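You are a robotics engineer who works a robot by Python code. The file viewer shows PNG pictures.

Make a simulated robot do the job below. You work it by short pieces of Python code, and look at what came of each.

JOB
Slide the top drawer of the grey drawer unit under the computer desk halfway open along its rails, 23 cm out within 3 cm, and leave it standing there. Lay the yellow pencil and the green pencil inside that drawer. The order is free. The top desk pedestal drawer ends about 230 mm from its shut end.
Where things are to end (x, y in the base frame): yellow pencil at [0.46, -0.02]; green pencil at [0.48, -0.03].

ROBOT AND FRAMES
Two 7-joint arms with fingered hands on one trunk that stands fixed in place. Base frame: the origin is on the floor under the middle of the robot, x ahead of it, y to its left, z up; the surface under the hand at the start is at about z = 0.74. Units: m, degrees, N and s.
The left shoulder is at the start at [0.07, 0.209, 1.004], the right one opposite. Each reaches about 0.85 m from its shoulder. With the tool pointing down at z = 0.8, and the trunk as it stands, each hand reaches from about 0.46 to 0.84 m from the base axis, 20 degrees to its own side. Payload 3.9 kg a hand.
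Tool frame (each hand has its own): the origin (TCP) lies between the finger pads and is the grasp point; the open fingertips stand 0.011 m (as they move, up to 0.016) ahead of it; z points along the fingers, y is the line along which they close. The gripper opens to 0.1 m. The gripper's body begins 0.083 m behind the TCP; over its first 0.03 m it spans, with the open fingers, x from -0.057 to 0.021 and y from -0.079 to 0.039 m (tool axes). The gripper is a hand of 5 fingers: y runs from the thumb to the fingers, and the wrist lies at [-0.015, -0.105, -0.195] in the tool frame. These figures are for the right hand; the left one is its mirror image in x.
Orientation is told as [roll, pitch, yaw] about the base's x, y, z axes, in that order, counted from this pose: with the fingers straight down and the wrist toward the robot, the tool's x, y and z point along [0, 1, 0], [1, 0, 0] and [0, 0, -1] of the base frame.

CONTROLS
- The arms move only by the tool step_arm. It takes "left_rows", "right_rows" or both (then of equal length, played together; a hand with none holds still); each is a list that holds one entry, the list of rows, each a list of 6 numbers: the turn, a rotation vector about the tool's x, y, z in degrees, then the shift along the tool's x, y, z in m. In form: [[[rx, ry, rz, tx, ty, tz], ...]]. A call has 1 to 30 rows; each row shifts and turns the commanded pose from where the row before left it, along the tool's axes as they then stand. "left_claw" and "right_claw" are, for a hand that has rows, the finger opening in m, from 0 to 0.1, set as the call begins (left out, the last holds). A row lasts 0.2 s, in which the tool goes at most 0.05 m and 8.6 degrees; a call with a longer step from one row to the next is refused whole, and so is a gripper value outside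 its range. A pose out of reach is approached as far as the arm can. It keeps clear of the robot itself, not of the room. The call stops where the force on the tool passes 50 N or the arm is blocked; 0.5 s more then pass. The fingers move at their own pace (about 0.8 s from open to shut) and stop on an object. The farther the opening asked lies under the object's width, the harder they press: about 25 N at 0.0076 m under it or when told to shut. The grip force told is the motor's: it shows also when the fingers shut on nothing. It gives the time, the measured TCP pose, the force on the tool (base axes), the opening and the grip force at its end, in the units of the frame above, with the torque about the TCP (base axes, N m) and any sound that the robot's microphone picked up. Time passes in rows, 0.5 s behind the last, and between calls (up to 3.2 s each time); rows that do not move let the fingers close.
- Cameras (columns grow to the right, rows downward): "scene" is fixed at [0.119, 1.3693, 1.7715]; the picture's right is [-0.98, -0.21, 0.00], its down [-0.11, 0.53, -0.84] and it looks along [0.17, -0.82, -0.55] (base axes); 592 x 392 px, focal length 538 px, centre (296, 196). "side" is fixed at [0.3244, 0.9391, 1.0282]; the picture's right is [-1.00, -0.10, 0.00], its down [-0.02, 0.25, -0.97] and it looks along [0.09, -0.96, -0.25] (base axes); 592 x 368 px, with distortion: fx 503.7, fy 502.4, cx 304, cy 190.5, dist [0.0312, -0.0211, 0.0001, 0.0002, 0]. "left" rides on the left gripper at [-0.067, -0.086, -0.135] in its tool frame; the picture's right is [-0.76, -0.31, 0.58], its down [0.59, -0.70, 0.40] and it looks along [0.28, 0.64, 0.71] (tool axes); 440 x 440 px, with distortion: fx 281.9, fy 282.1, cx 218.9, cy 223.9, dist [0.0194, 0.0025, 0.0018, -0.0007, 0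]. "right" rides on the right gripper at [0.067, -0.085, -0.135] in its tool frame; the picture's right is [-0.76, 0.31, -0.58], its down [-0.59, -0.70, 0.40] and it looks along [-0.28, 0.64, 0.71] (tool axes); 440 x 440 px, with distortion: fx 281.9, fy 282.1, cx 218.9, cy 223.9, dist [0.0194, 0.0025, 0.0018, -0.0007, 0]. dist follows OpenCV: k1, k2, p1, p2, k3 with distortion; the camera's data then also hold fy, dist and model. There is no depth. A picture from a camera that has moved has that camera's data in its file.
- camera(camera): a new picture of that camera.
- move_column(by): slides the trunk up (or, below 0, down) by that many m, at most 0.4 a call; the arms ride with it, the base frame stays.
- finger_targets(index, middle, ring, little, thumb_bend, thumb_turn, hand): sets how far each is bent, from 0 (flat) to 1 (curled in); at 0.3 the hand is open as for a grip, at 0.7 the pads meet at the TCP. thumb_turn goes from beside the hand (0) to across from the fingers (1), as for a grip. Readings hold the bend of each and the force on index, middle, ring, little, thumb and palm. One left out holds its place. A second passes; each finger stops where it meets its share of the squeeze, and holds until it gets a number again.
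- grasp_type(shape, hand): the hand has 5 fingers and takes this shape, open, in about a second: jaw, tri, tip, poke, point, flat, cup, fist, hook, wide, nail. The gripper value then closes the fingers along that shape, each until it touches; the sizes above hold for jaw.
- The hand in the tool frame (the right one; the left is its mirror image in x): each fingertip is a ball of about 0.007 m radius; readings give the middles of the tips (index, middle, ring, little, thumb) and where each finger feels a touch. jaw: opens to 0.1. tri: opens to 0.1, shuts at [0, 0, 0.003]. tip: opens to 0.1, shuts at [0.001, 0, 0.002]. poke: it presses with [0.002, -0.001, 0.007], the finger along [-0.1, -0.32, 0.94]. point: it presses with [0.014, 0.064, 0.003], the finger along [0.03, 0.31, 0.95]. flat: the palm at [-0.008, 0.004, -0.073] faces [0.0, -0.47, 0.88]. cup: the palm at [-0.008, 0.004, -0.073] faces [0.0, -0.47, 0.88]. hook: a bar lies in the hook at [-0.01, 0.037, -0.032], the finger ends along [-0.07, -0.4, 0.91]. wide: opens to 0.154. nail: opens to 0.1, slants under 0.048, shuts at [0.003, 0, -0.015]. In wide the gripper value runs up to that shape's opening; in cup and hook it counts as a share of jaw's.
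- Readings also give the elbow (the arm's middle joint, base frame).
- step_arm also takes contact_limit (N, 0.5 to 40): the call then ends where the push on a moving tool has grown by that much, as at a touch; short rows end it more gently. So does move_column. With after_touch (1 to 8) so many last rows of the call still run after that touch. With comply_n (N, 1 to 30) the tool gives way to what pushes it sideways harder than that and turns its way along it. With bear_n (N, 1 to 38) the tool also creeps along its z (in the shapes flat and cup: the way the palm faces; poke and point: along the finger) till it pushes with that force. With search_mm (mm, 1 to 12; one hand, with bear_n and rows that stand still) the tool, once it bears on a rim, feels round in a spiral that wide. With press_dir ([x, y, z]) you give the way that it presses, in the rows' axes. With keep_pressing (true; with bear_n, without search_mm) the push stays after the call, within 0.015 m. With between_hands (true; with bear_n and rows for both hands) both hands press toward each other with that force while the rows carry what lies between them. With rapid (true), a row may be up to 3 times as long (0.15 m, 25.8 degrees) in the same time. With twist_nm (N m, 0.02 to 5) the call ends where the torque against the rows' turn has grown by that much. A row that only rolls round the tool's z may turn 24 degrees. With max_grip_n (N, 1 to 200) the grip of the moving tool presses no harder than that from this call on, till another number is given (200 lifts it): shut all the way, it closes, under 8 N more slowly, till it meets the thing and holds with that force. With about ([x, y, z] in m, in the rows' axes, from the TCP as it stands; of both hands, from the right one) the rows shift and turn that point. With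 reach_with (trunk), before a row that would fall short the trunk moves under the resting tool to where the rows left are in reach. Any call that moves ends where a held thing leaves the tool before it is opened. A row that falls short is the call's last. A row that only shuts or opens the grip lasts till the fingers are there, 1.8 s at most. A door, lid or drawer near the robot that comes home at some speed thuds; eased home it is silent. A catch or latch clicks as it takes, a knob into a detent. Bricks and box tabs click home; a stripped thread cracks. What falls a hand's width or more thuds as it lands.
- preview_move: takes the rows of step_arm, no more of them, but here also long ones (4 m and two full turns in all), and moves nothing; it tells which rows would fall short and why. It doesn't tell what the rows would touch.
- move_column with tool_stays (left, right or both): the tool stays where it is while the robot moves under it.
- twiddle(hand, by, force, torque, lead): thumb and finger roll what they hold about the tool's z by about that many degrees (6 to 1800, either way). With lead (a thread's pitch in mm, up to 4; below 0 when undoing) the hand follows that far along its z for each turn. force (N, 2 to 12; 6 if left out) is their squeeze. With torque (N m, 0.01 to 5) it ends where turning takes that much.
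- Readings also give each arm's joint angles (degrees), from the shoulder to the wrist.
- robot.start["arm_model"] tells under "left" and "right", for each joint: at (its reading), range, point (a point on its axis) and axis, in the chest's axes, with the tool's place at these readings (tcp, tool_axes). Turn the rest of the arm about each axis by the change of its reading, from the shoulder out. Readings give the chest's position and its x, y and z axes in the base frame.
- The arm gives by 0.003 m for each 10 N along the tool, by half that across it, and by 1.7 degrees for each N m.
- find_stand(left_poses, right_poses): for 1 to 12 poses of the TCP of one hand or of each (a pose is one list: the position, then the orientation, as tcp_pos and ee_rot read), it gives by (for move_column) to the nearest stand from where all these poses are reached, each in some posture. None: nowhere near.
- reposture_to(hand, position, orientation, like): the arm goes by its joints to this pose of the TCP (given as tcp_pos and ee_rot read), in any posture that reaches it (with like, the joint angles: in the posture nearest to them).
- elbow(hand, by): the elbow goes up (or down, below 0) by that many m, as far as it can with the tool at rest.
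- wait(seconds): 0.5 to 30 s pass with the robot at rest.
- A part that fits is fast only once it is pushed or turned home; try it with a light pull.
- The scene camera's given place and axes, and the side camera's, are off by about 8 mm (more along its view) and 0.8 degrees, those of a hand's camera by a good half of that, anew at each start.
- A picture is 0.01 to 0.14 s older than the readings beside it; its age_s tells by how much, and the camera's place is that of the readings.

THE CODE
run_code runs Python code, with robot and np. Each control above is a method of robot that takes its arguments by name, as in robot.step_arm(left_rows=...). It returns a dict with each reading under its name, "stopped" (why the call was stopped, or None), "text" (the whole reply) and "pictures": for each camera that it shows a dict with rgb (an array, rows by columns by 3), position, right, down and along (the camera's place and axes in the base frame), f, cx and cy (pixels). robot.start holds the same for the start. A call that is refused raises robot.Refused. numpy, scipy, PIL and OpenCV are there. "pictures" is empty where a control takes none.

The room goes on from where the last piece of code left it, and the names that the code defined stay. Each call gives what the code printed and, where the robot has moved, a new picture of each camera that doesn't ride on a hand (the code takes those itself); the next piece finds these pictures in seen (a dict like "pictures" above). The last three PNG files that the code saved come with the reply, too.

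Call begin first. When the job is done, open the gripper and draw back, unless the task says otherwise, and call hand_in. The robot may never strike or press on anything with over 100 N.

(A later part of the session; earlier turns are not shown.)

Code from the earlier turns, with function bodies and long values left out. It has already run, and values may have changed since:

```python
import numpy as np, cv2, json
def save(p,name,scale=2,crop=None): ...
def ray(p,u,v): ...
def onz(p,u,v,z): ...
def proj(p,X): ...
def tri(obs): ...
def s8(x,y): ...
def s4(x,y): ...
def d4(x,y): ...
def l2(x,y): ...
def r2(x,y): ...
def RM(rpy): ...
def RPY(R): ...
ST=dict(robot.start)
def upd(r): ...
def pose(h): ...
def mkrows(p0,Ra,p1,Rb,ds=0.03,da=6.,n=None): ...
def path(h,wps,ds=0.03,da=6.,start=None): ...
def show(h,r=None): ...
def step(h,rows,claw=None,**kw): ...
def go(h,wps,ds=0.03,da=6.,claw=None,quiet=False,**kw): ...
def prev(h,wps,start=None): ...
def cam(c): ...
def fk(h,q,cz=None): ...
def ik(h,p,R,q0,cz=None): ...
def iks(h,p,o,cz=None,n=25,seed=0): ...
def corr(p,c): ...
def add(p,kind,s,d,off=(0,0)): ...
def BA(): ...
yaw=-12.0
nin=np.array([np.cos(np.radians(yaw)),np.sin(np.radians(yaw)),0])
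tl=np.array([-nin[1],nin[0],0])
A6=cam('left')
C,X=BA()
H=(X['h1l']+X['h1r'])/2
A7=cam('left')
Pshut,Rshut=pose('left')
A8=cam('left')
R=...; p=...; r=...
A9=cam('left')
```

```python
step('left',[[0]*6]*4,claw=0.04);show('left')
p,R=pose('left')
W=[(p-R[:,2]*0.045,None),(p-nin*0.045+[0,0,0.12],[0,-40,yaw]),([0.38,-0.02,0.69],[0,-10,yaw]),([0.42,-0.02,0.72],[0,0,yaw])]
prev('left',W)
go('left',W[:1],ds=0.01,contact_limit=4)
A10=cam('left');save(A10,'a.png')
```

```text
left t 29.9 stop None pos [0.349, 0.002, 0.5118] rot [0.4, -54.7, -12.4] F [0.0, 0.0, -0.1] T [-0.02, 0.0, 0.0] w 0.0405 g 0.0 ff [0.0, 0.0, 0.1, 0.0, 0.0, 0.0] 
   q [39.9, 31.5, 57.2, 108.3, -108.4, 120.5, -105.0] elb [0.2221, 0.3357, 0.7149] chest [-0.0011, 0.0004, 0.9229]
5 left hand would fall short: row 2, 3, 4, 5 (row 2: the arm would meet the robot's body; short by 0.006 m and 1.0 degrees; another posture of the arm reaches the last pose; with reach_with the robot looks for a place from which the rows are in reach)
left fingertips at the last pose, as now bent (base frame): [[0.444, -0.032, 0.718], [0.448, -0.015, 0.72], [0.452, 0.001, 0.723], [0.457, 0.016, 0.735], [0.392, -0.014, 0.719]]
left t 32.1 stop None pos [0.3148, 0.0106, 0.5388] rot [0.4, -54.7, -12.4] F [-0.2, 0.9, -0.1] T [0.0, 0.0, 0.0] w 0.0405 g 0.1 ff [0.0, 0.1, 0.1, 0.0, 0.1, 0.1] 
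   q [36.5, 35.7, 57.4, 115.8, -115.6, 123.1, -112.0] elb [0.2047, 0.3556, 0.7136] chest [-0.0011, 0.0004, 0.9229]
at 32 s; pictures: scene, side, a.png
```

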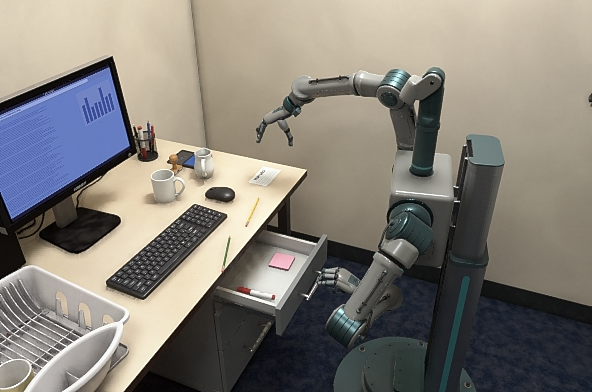

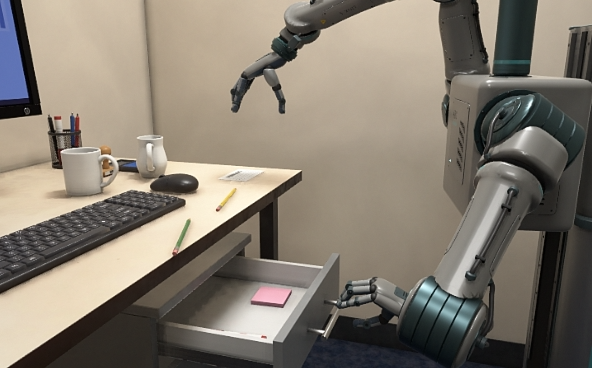

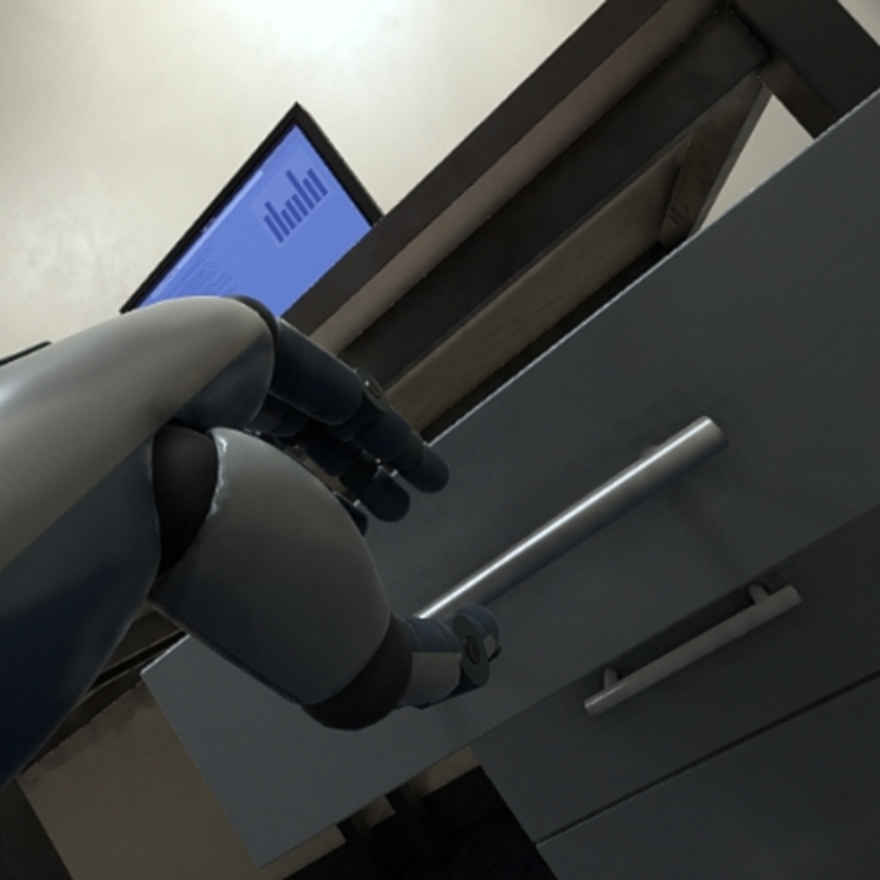

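```python
upd(robot.move_column(by=0.14));show('left')
W=[([0.38,0.0,0.69],[0,-25,yaw]),([0.44,0.0,0.69],[0,10,yaw])]
r=prev('left',W)
if 'every row' in r['text']:
    go('left',W)
    B1=cam('left');save(B1,'a.png')
```

```text
left t 34.4 stop None pos [0.3144, 0.0099, 0.6789] rot [0.4, -54.7, -12.4] F [0.2, 0.0, -0.4] T [-0.03, -0.02, -0.01] w 0.0405 g 0.1 ff [0.0, 0.1, 0.0, 0.0, 0.0, 0.0] 
   q [36.3, 35.6, 57.5, 115.7, -115.8, 123.1, -111.9] elb [0.2028, 0.3546, 0.8535] chest [0.0005, -0.0001, 1.0626]
4 every row is in reach
left fingertips at the last pose, as now bent (base frame): [[0.464, -0.012, 0.683], [0.468, 0.005, 0.684], [0.473, 0.021, 0.687], [0.48, 0.035, 0.698], [0.413, 0.005, 0.693]]
left t 36.9 stop None pos [0.4393, -0.0009, 0.6925] rot [0.0, 9.6, -12.2] F [0.1, -0.1, -1.7] T [0.0, 0.02, 0.05] w 0.0405 g 0.1 ff [0.0, 0.1, 0.0, 0.0, 0.0, 0.1] 
   q [68.0, 35.9, 84.0, 115.1, 13.6, 86.4, -128.9] elb [0.3023, 0.3558, 0.9685] chest [0.0011, 0.0007, 1.0607]
at 37 s; pictures: scene, side, a.png
```

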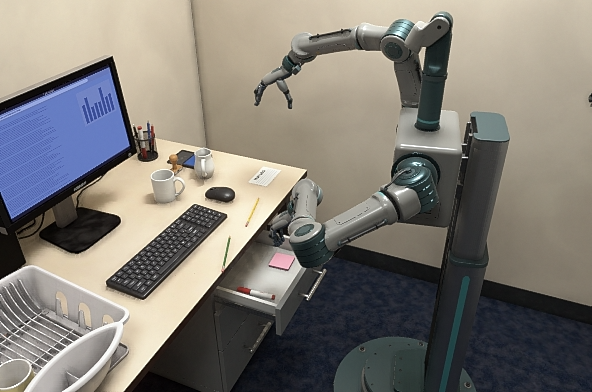

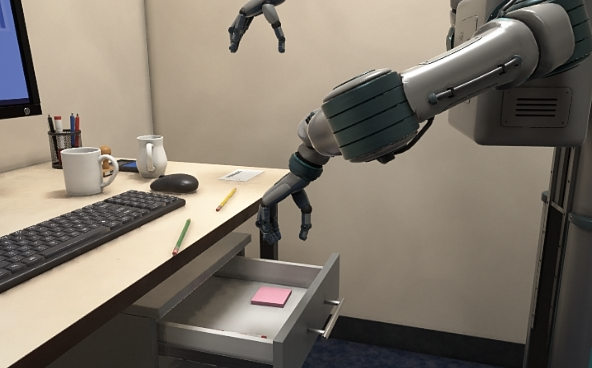

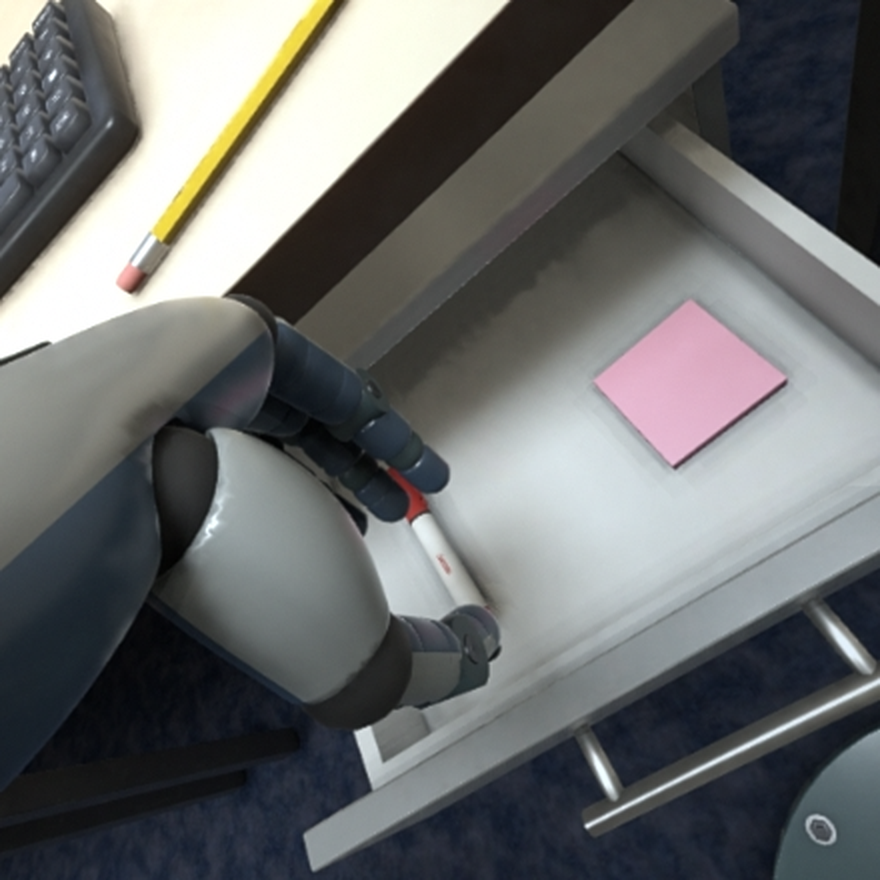

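```python
go('left',[([0.46,0.07,0.80],[0,15,yaw])]) if False else None
go('left',[([0.44,0.0,0.80],[0,10,yaw]),([0.48,0.09,0.80],[0,15,yaw])])
B2=cam('left');save(B2,'a.png')
Sd=cam('side');Sc=cam('scene')
save(Sd,'b.png',5,(190,240,360,368));save(Sc,'c.png',8,(220,220,340,345))
```

```text
left t 39.0 stop None pos [0.4805, 0.0891, 0.7986] rot [0.1, 14.9, -11.9] F [-0.3, -0.2, -0.3] T [0.02, 0.02, -0.02] w 0.0405 g 0.0 ff [0.1, 0.0, 0.1, 0.0, 0.1, 0.1] 
   q [77.8, 50.4, 94.8, 117.2, 35.3, 91.8, -150.4] elb [0.2705, 0.4133, 1.0232] chest [-0.0001, -0.0003, 1.0634]
at 39 s; pictures: scene, side, a.png, b.png, c.png
```

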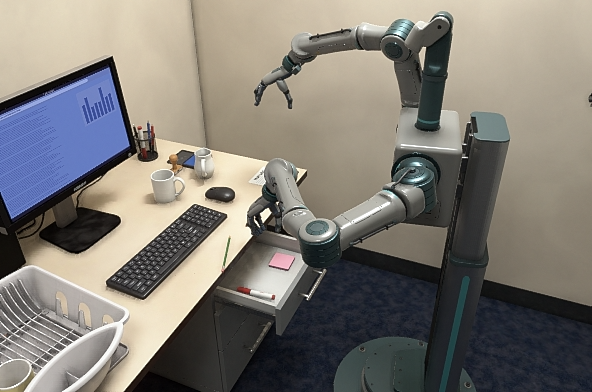

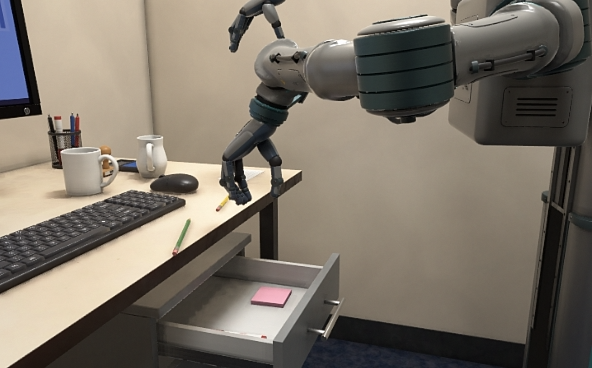

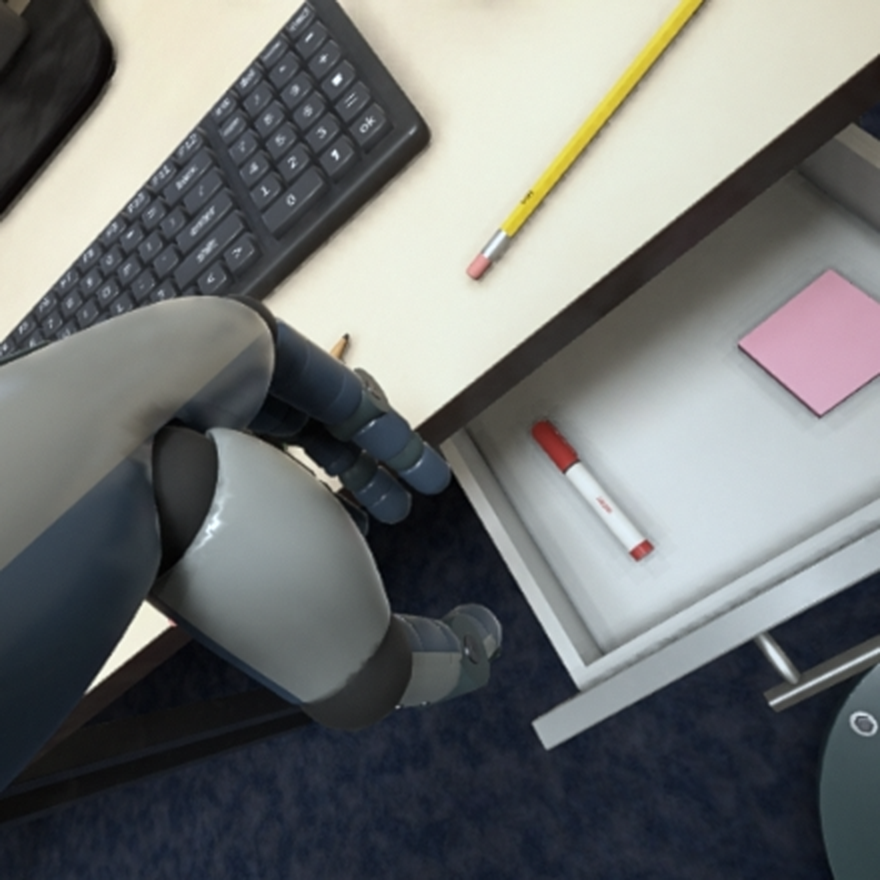

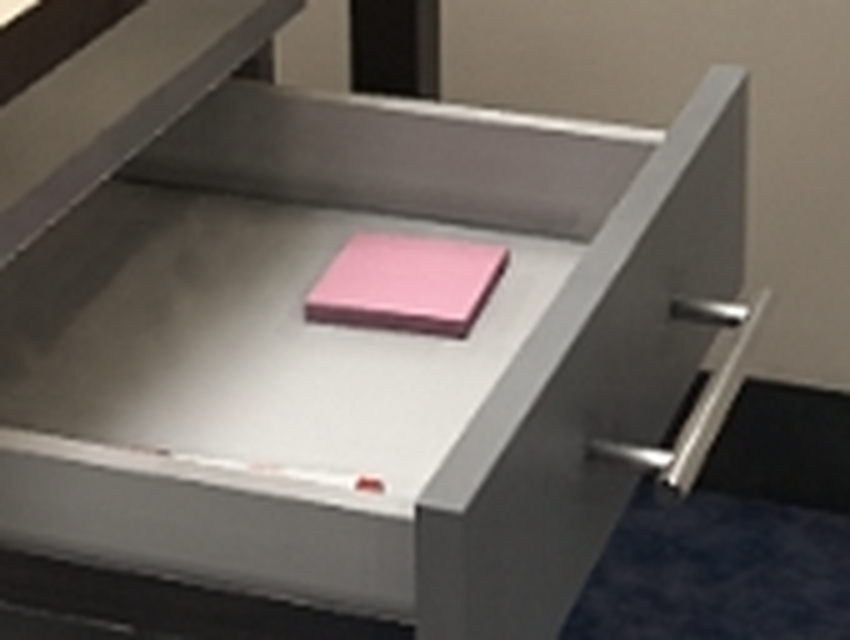

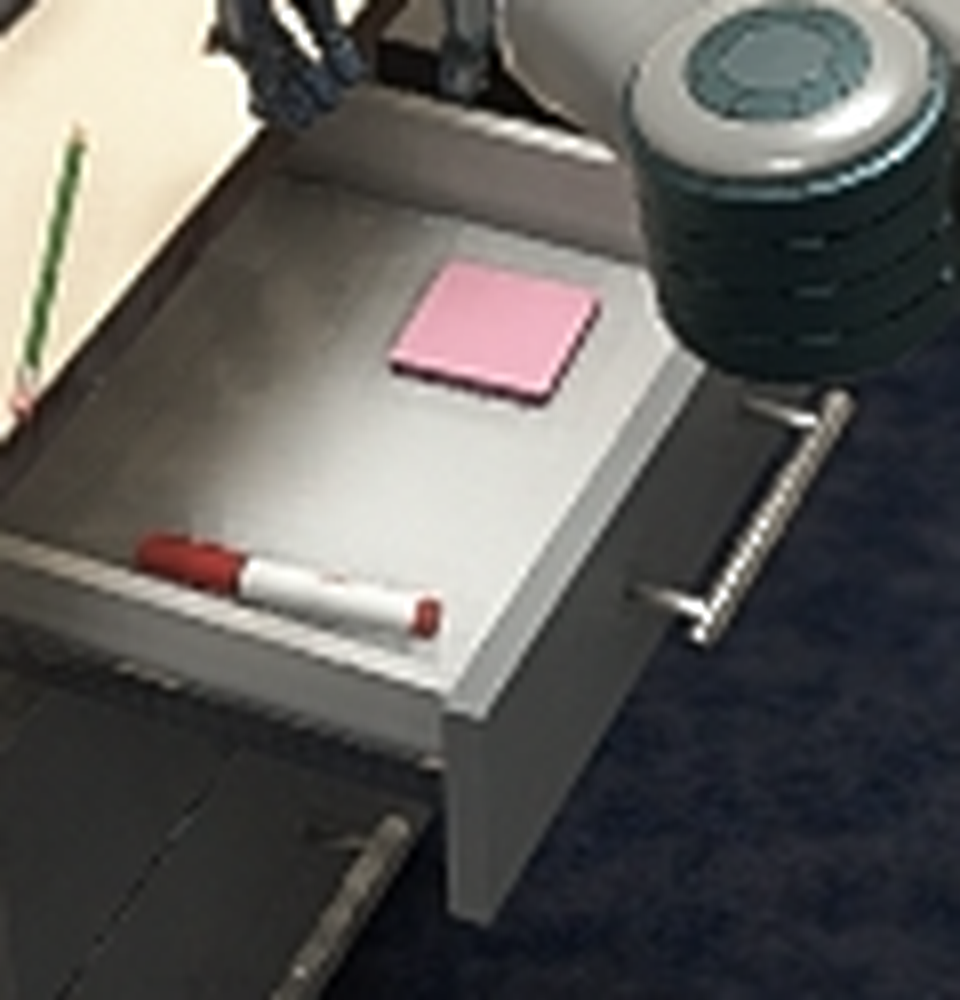

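```python
add(B1,'left',2,dict(ye=(124,286),pa=(594,382),pb=(692,299),pc=(787,379),pd=(674,465),ol=(590,824),ftl=(313,872),ftli=(304,831)))
add(B2,'left',2,dict(ye=(473,275),gt=(347,335),pa=(738,344),pb=(830,268),pd=(820,415),ol=(774,702),ftl=(547,749),ftli=(532,723),m1=(540,425),m2=(645,555)))
add(Sd,'side',5,dict(pa=(305,303),pb=(354,234),pc=(510,248),pd=(467,319),ol=(673,486),ftl=(464,512),ftli=(417,504),orr=(763,297)),(190,240))
add(Sc,'scene',8,dict(pa=(390,357),pb=(447,262),pc=(600,291),pd=(545,393),ol=(703,636),orr=(842,400),ftl=(485,716),m1=(140,552),m2=(438,618)),(220,220))
C,X=BA()
def nt(p): return np.array([p@nin,p@tl,p[2]])
for k in ('pa','pb','pc','pd','m1','m2','ftl','ftli','ol','h1l','orr','h1r','dtr'): print(k,nt(X[k]))
print(nt(np.array([.46,-.02,0])),nt(np.array([.48,-.03,0])))
cB2=corr(B2,C['left'])
for z in (0.739,): print('edge',nt(onz(cB2,440,27,z)),nt(onz(cB2,207,215,z)),nt(onz(cB2,42,347,z)))
print('floor corner',[nt(onz(cB2,301.5,327,z)) for z in (0.49,0.5,0.51)], 'box top corner',[nt(onz(cB2,293,333,z)) for z in (0.54,0.55,0.56)])
```

```text
rms 0.4143980574140763 worst [('left', 'h1l', array([ 0. , -1.7])), ('left', 'h1r', array([-1.5, -0. ])), ('left', 'ye', array([-1.2, -0.7])), ('left', 'h1r', array([-1.2, -0.9]))]
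left [ 0.006   0.2543 -0.1035  2.3834  2.7186  0.6294]
right [ 0.0221 -0.0363  0.019  -0.4686 -0.4047 -0.2238]
scene [ 0.0756 -0.0654  0.6094 -1.5813 -5.3438 -1.7323]
side [-0.2652  0.0966 -0.2103  2.9697 -2.2964  3.2048]
cbl [0.6558 0.1468 0.0394]
dtr [ 0.5731 -0.2599  0.5714]
ftl [0.427 0.195 0.572]
ftli [0.4442 0.1915 0.5717]
ge [0.5833 0.2436 0.7439]
gt [0.6147 0.074  0.7429]
h1l [0.5912 0.0348 0.5173]
h1r [ 0.556  -0.1286  0.5166]
h2l [0.5924 0.0346 0.3667]
h2r [ 0.5573 -0.1293  0.3652]
h3l [0.5927 0.0346 0.1585]
h3r [ 0.5574 -0.1292  0.1586]
m1 [0.6135 0.0523 0.4939]
m2 [0.4782 0.0704 0.498 ]
ol [0.3637 0.0799 0.5171]
orr [ 0.3322 -0.0832  0.5142]
pa [ 0.5393 -0.0908  0.4969]
pb [ 0.5308 -0.1676  0.4943]
pc [ 0.4546 -0.1556  0.4972]
pd [ 0.4648 -0.0814  0.4969]
ye [0.5794 0.0145 0.7424]
yt [ 0.5837 -0.1596  0.7419]
pa [0.5464 0.0233 0.4969]
pb [ 0.554  -0.0536  0.4943]
pc [ 0.477  -0.0576  0.4972]
pd [0.4715 0.017  0.4969]
m1 [0.5893 0.1787 0.4939]
m2 [0.4531 0.1683 0.498 ]
ftl [0.3771 0.2795 0.572 ]
ftli [0.3947 0.2797 0.5717]
ol [0.3391 0.1537 0.5171]
h1l [0.571  0.157  0.5173]
orr [ 0.3422 -0.0123  0.5142]
h1r [ 0.5706 -0.0102  0.5166]
dtr [ 0.6146 -0.1351  0.5714]
[0.4541 0.0761 0.    ] [0.4757 0.0705 0.    ]
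edge [ 0.5218 -0.0159  0.739 ] [0.5203 0.1947 0.739 ] [0.5196 0.4418 0.739 ]
floor corner [array([0.4089, 0.237 , 0.49  ]), array([0.4087, 0.2344, 0.5   ]), array([0.4085, 0.2319, 0.51  ])] box top corner [array([0.4067, 0.2388, 0.54  ]), array([0.4066, 0.2359, 0.55  ]), array([0.4064, 0.233 , 0.56  ])]
at 39 s; pictures: none, as the robot has not moved
```

```python
Yc=(X['ye']+X['yt'])/2;Gc=(X['ge']+X['gt'])/2
d=X['ye']-X['yt'];Yyaw=np.degrees(np.arctan2(-d[0],d[1]));d=X['ge']-X['gt'];Gyaw=np.degrees(np.arctan2(-d[0],d[1]))
print(Yc,Yyaw,Gc,Gyaw)
upd(robot.grasp_type(shape='nail',hand='left'))
W=[([0.52,0.03,0.83],[0,5,-4]),([Yc[0],Yc[1],0.80],[0,0,Yyaw])]
r=prev('left',W)
go('left',W,claw=0.018)
r=step('left',[[0]*6]*3);print(r['text'][:800])
B3=cam('left');save(B3,'a.png');save(cam('side'),'b.png',5,(170,90,330,230))
```

```text
[ 0.5816 -0.0725  0.7422] 1.4208313226153564 [0.599  0.1588 0.7434] 10.463107465916146
3 every row is in reach
left fingertips at the last pose, as now bent (base frame): [[0.637, -0.07, 0.8], [0.571, -0.062, 0.831], [0.567, -0.047, 0.836], [0.568, -0.036, 0.842], [0.525, -0.072, 0.798]]
left t 42.0 stop None pos [0.5824, -0.0703, 0.8004] rot [-0.2, 0.2, 1.6] F [0.2, 0.0, -0.7] T [-0.05, -0.01, 0.0] w 0.0178 g 0.1 ff [0.1, 0.0, 0.1, 0.0, 0.1, 0.0] 
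   q [80.5, 15.2, 90.5, 88.4, 16.4, 94.7, -129.2] elb [0.351, 0.2564, 1.0146] chest [0.0004, 0.0004, 1.0605]
time: 42.7
left_tcp_pos: [0.5825, -0.0702, 0.8]
left_ee_rot: [-0.3, 0.2, 1.6]
left_ft_force: [0.3, -0.5, -0.3]
left_mean force: [-0.08, 0.22, 0.02]
left_ft_torque: [-0.01, 0.0, 0.01]
left_gripper_width: 0.0175
left_grasp_force: 0.0
left_shape: nail
left_bend: [0.73, 0.91, 0.94, 0.96, 0.48, 1.0]
left_finger forces: [0.0, 0.0, 0.0, 0.0, 0.0, 0.1]
left_fingertips: [[-0.0032, 0.0163, -0.0145], [0.0094, -0.0105, -0.0316], [0.0233, -0.0172, -0.0414], [0.0332, -0.0157, -0.049], [-0.0018, -0.0173, -0.0148]]
left_joint angles: [80.4, 15.3, 90.5, 88.4, 16.3, 94.5, -129.1]
left_elbow: [0.3508, 0.2548, 1.0123]
right_tcp_pos: [0.5459, -0.2588, 1.0554]
right_ee_rot: [0.0, 0.0, 0.0]
right_ft_force: [0.4, 0.9, -0.2]
right_mean force: [-0.05, 0.21, -0.24]
right_ft_torque: [-0.02, -0.02, 0.0]
right_gripper_
at 43 s; pictures: scene, side, a.png, b.png
```

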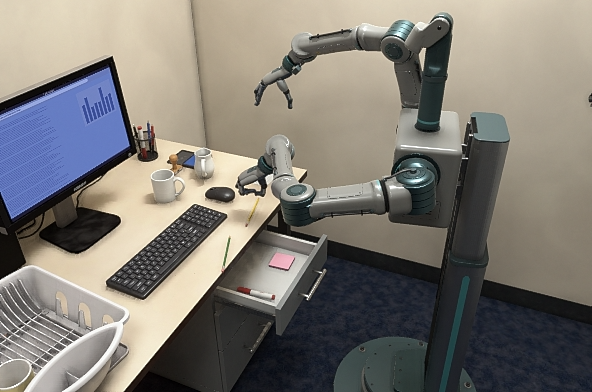

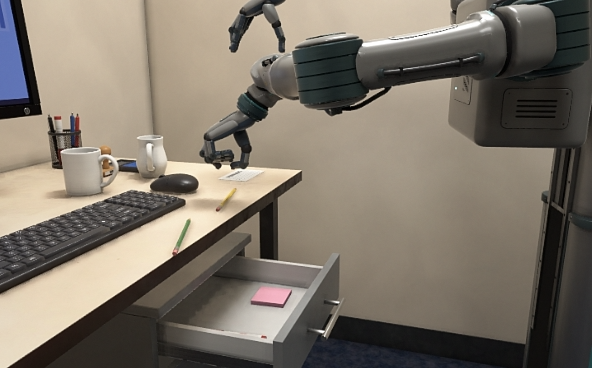

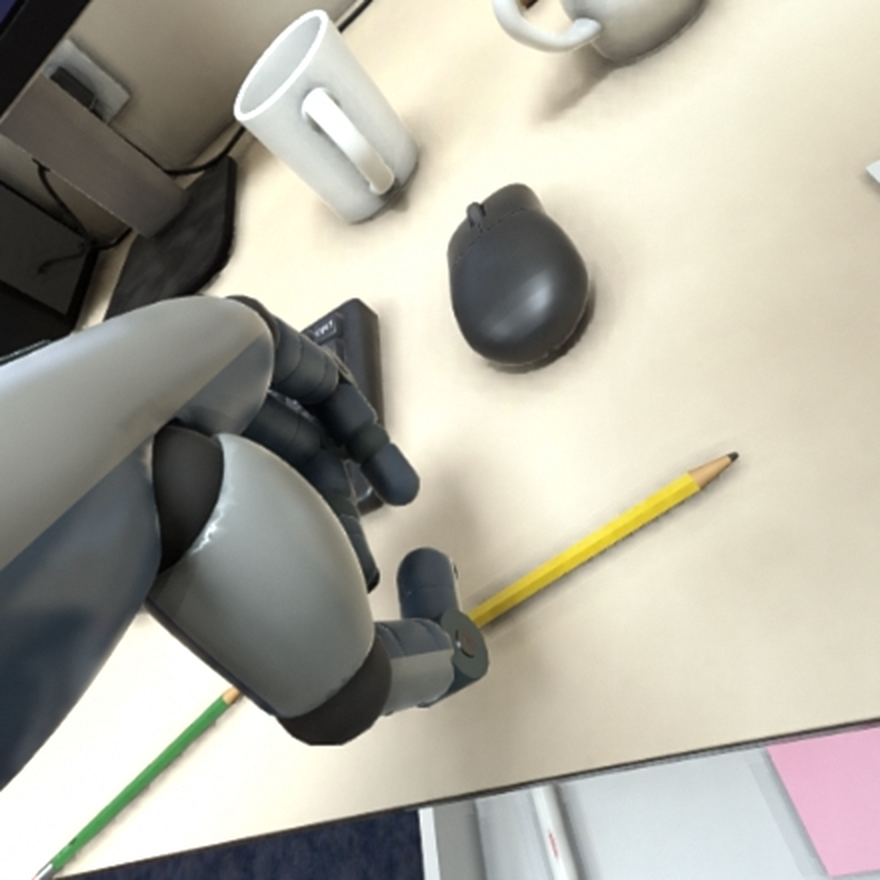

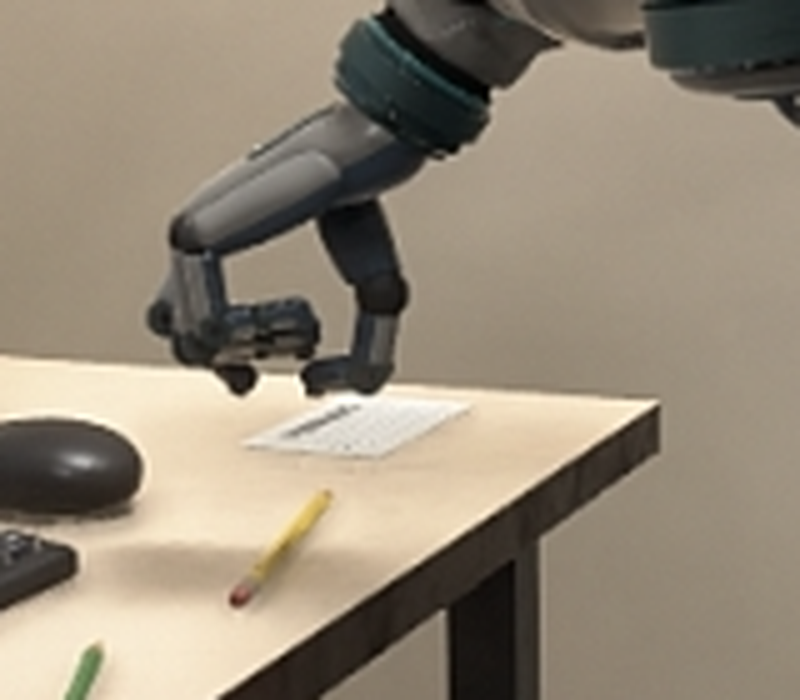

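```python
add(B3,'left',2,dict(yt=(738,455)))
import io,contextlib
with contextlib.redirect_stdout(io.StringIO()): C,X=BA()
print(C['left'],X['yt'],X['ye'],X['gt'],X['ge'])
c3=corr(B3,C['left'])
for u,v in ((480,615),(694,481),(738,455),(228,699),(52,866)): print(onz(c3,u/2-.5,v/2-.5,0.7425))
def tips(h='left'):
    p,R=pose(h);return p+np.array(ST[h+'_fingertips'])@R.T
print(proj(c3,tips()[[0,4]])*2+1)
d=X['ye']-X['yt'];Yax=d/np.linalg.norm(d);Yg=(X['ye']+X['yt'])/2+Yax*0.008
oy=[0,0,Yyaw];mid=np.array([-0.0025,-0.0005,-0.0147])
tgt=Yg-RM(oy)@mid;tgt[2]=0.752
go('left',[(tgt,oy)],ds=0.01)
go('left',[(tgt,oy)],ds=0.01)
B4=cam('left');c4=corr(B4,C['left'])
print(tips()[[0,4]],Yg)
save(B4,'a.png');save(cam('side'),'b.png',8,(180,150,280,230))
```

```text
[ 0.0735  0.2239 -0.0907  1.9765  3.5916  0.8577] [ 0.5852 -0.1596  0.7413] [0.5796 0.0154 0.7423] [0.6149 0.0748 0.7427] [0.5835 0.2445 0.7438]
[ 0.5837 -0.0523  0.7425]
[ 0.5849 -0.1439  0.7425]
[ 0.5848 -0.1596  0.7425]
[0.6148 0.0904 0.7425]
[0.5904 0.2298 0.7425]
[[392.5788 489.426 ]
 [420.8375 588.9135]]
left t 44.1 stop None pos [0.5825, -0.0626, 0.752] rot [0.3, 0.4, 1.6] F [0.0, -0.1, 0.7] T [-0.01, 0.02, 0.0] w 0.0175 g 0.0 ff [0.1, 0.0, 0.0, 0.1, 0.1, 0.1] 
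   q [75.4, 15.6, 88.7, 86.5, 13.3, 89.9, -126.6] elb [0.348, 0.2573, 0.9899] chest [0.0001, 0.0003, 1.0621]
left t 44.7 stop None pos [0.5821, -0.0609, 0.7527] rot [-0.2, -0.3, 1.5] F [-0.3, 0.6, 0.0] T [0.01, -0.01, 0.0] w 0.0175 g 0.0 ff [0.0, 0.0, 0.0, 0.0, 0.1, 0.1] 
   q [75.2, 16.2, 88.6, 87.3, 12.7, 89.5, -125.8] elb [0.3459, 0.2608, 0.9902] chest [-0.0, 0.0004, 1.0621]
[[ 0.5984 -0.0636  0.7673]
 [ 0.5648 -0.0631  0.7674]] [ 0.5822 -0.0641  0.7419]
at 45 s; pictures: scene, side, a.png, b.png
```

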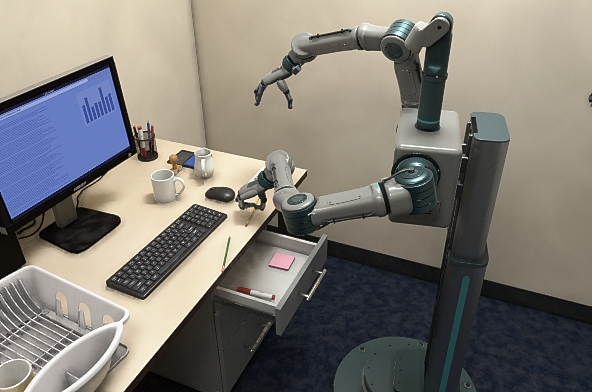

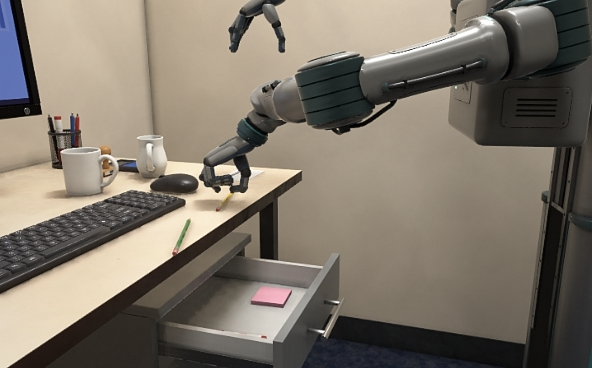

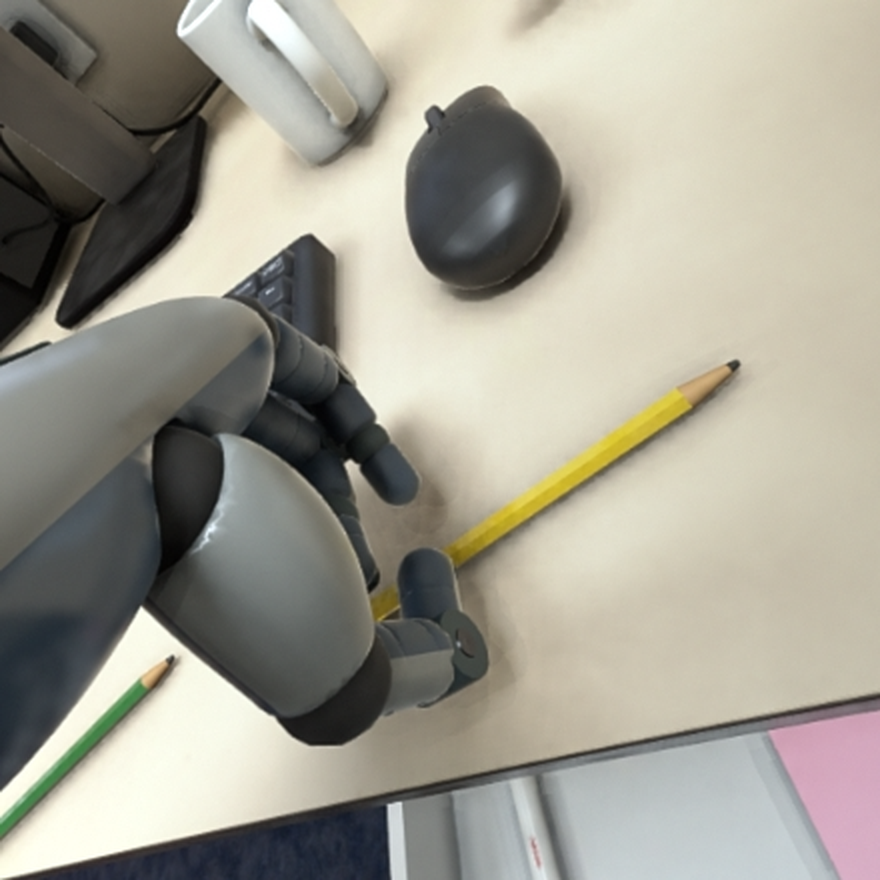

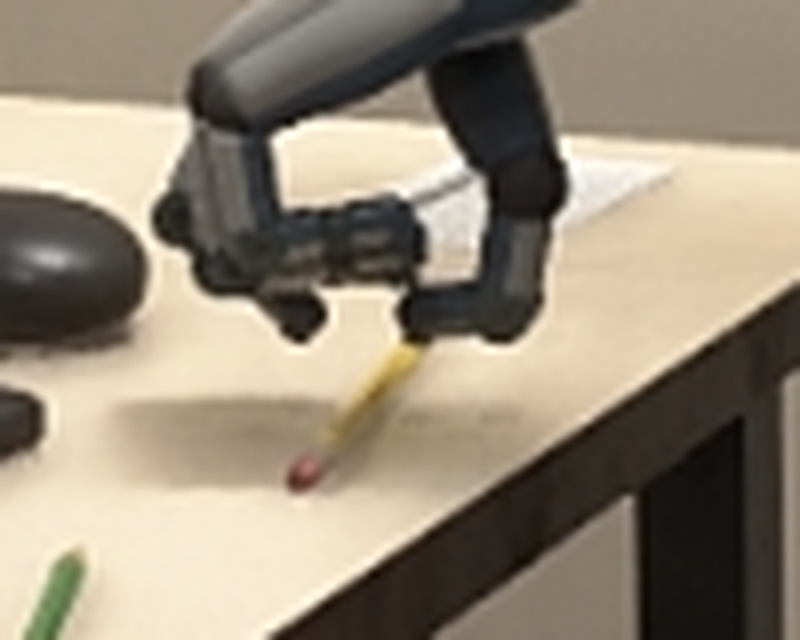

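```python
print([onz(c4,u/2-.5,v/2-.5,0.7422) for u,v in ((455,553),(684,402),(739,364))])
p,R=pose('left')
go('left',[(p+[0.0012,0,-0.013],None)],ds=0.005,contact_limit=2)
p,R=pose('left')
r=go('left',[(p+[0,0,-0.012],None)],ds=0.0015,contact_limit=2)
print(r['text'][:700]);print(tips()[[0,4]])
B5=cam('left');save(B5,'a.png',4,(130,170,350,390));save(cam('side'),'b.png',8,(180,150,280,230))
```

```text
[array([ 0.5818, -0.0635,  0.7422]), array([ 0.5818, -0.1424,  0.7422]), array([ 0.5822, -0.1586,  0.7422])]
left t 45.8 stop None pos [0.585, -0.0621, 0.74] rot [-0.1, -0.3, 1.5] F [0.1, -0.4, 0.2] T [0.03, 0.07, 0.02] w 0.0175 g 0.1 ff [0.0, 0.0, 0.1, 0.0, 0.0, 0.1] 
   q [74.2, 15.7, 88.1, 85.9, 12.4, 87.9, -125.1] elb [0.3418, 0.2553, 0.9838] chest [-0.0, 0.0003, 1.0621]
left t 47.6 stop stopped in row 6 (left hand): the force on the tool changed by as much as was asked; the commanded pose now lies on the row's line, as far along as the tool got pos [0.5845, -0.0613, 0.7338] rot [-0.2, -0.3, 1.5] F [-0.2, 0.4, -0.2] T [-0.01, -0.01, -0.01] w 0.0177 g 0.1 ff [0.6, 0.0, 0.0, 0.0, 0.1, 0.0] 
   q [73.8, 15.6, 87.7, 85.5, 12.2, 87.2, -124.5] elb [0.3411, 0.2583, 0.9818] chest [-0.0001, 0.0003, 1.062]
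time: 47.6
left_tcp_pos: [0.5845, -0.0613, 0.7338]
left_ee_rot: [-0.2, -0.3, 1.5]
left_ft_force: [-0.2, 0.4, -0.2]
left_ft_torque: [-0.01, -0.01, -0.01]
left_gripper_width: 0.0177
left_grasp_force: 0.1
left_shape: nail
left_bend: [0.73, 0.91, 0.94, 0.96, 0.48, 1.0]
left_finger forces: [0.6, 0.0, 0.0, 0.0, 0.1, 0.0]
left_fingertips: [[-0.0032, 0.0163, -0.0145], [0.0094, -0.0105, -0.0316], [0.0233, -0.0172, -0.0414], [0.0332, -0.0157, -0.049], [-0.0018, -0.0173, -0.0148]]
left_touch: [[-0.0057, 0.0151, -0.0068], -, -, -, -]
left_joint angles: [73.8, 15.6, 87.7, 85.5, 12.2, 87.2, -124.5]
left_elbow: [0.3411, 0.2583, 0.9818]
right_tcp_pos: [0.5457, -0.2588, 1.0554]
right_ee_rot: [0.0, 0.0, 0.0]

[[ 0.6008 -0.064   0.7484]
 [ 0.5672 -0.0635  0.7485]]
at 48 s; pictures: scene, side, a.png, b.png
```

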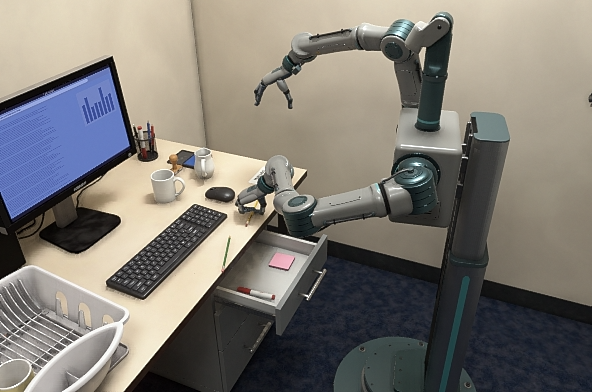

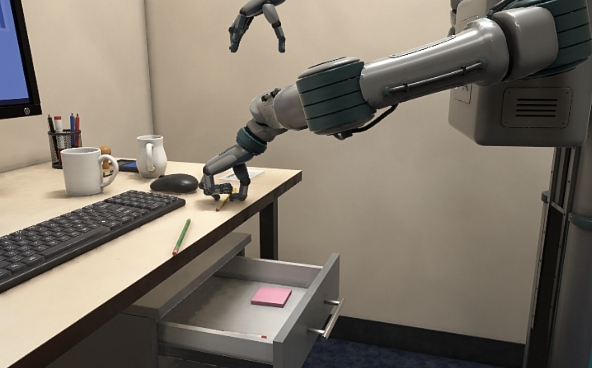

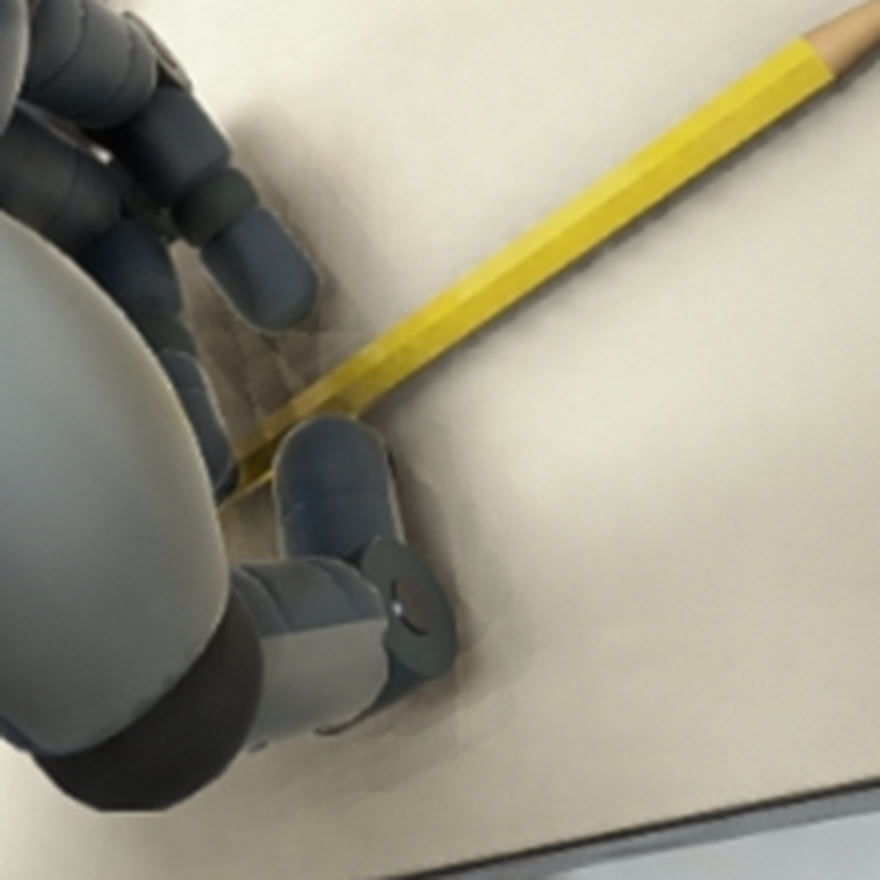

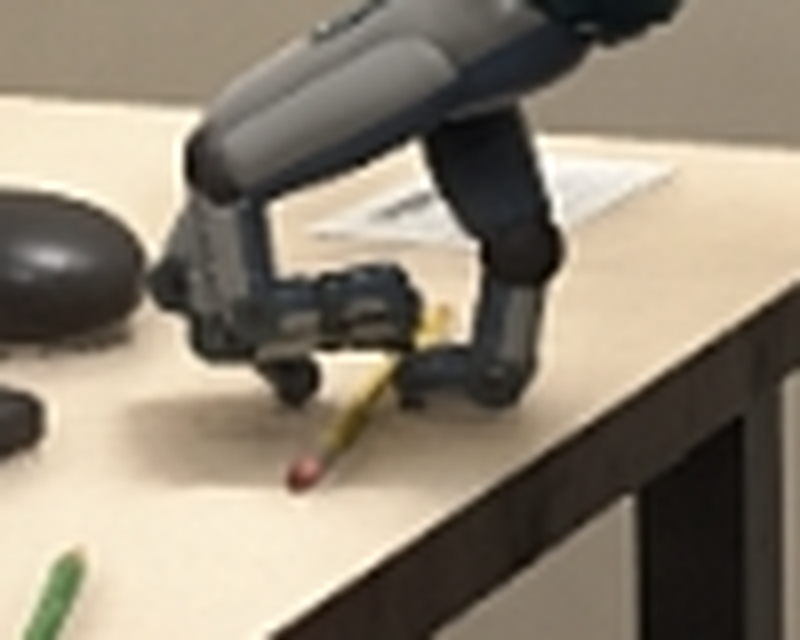

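```python
r=step('left',[[0]*6]*3,bear_n=3);show('left')
r=step('left',[[0]*6]*6,claw=0.0,bear_n=3,max_grip_n=5);show('left');print(ST['left_fingertips'],ST.get('left_touch'))
B6=cam('left');save(B6,'a.png',4,(130,170,350,390))
p,R=pose('left')
r=go('left',[(p+[0,0,0.032],None)],ds=0.008);print(ST['left_fingertips'],ST.get('left_touch'))
B7=cam('left');save(B7,'b.png');save(cam('side'),'c.png',8,(180,150,280,230))
```

```text
left t 48.5 stop None pos [0.5844, -0.0621, 0.7321] rot [-0.1, -0.4, 1.4] F [-0.1, -0.5, 1.6] T [0.0, -0.04, 0.01] w 0.0184 g 0.1 ff [2.1, 0.0, 0.1, 0.0, 0.1, 0.0] 
   q [73.7, 15.7, 87.6, 85.7, 12.1, 87.1, -124.3] elb [0.3445, 0.2593, 0.9816] chest [-0.0003, 0.0003, 1.0621]
left t 51.1 stop None pos [0.5836, -0.0612, 0.7321] rot [-0.2, -0.3, 1.5] F [-0.9, -0.6, 3.0] T [-0.01, -0.02, 0.02] w 0.0002 g 5.1 ff [4.9, 0.1, 0.0, 0.0, 6.0, 0.0] 
   q [73.7, 15.7, 87.5, 85.6, 12.1, 87.0, -124.2] elb [0.3445, 0.2593, 0.9816] chest [-0.0004, 0.0003, 1.0621]
[[-0.0049, 0.0061, -0.0166], [0.0087, -0.0157, -0.046], [0.023, -0.0197, -0.0528], [0.032, -0.0174, -0.0592], [-0.0033, -0.0086, -0.0161]] [[-0.0044, 0.002, -0.0134], None, None, None, [-0.0026, -0.0041, -0.0131]]
left t 52.4 stop None pos [0.5841, -0.0613, 0.7625] rot [-0.2, -0.3, 1.5] F [-0.1, 1.0, -0.1] T [0.02, 0.0, -0.01] w 0.0001 g 5.4 ff [4.1, 0.0, 0.0, 0.0, 3.9, 0.0] 
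   q [77.3, 16.5, 87.9, 87.9, 14.5, 89.7, -125.7] elb [0.3465, 0.2637, 0.9998] chest [-0.0, 0.0004, 1.0621]
[[-0.0049, 0.0061, -0.0166], [0.0083, -0.0153, -0.0469], [0.023, -0.0197, -0.0528], [0.032, -0.0174, -0.0592], [-0.0033, -0.0086, -0.0161]] [[-0.0023, 0.0025, -0.0122], None, None, None, [-0.002, -0.004, -0.0117]]
at 52 s; pictures: scene, side, a.png, b.png, c.png
```

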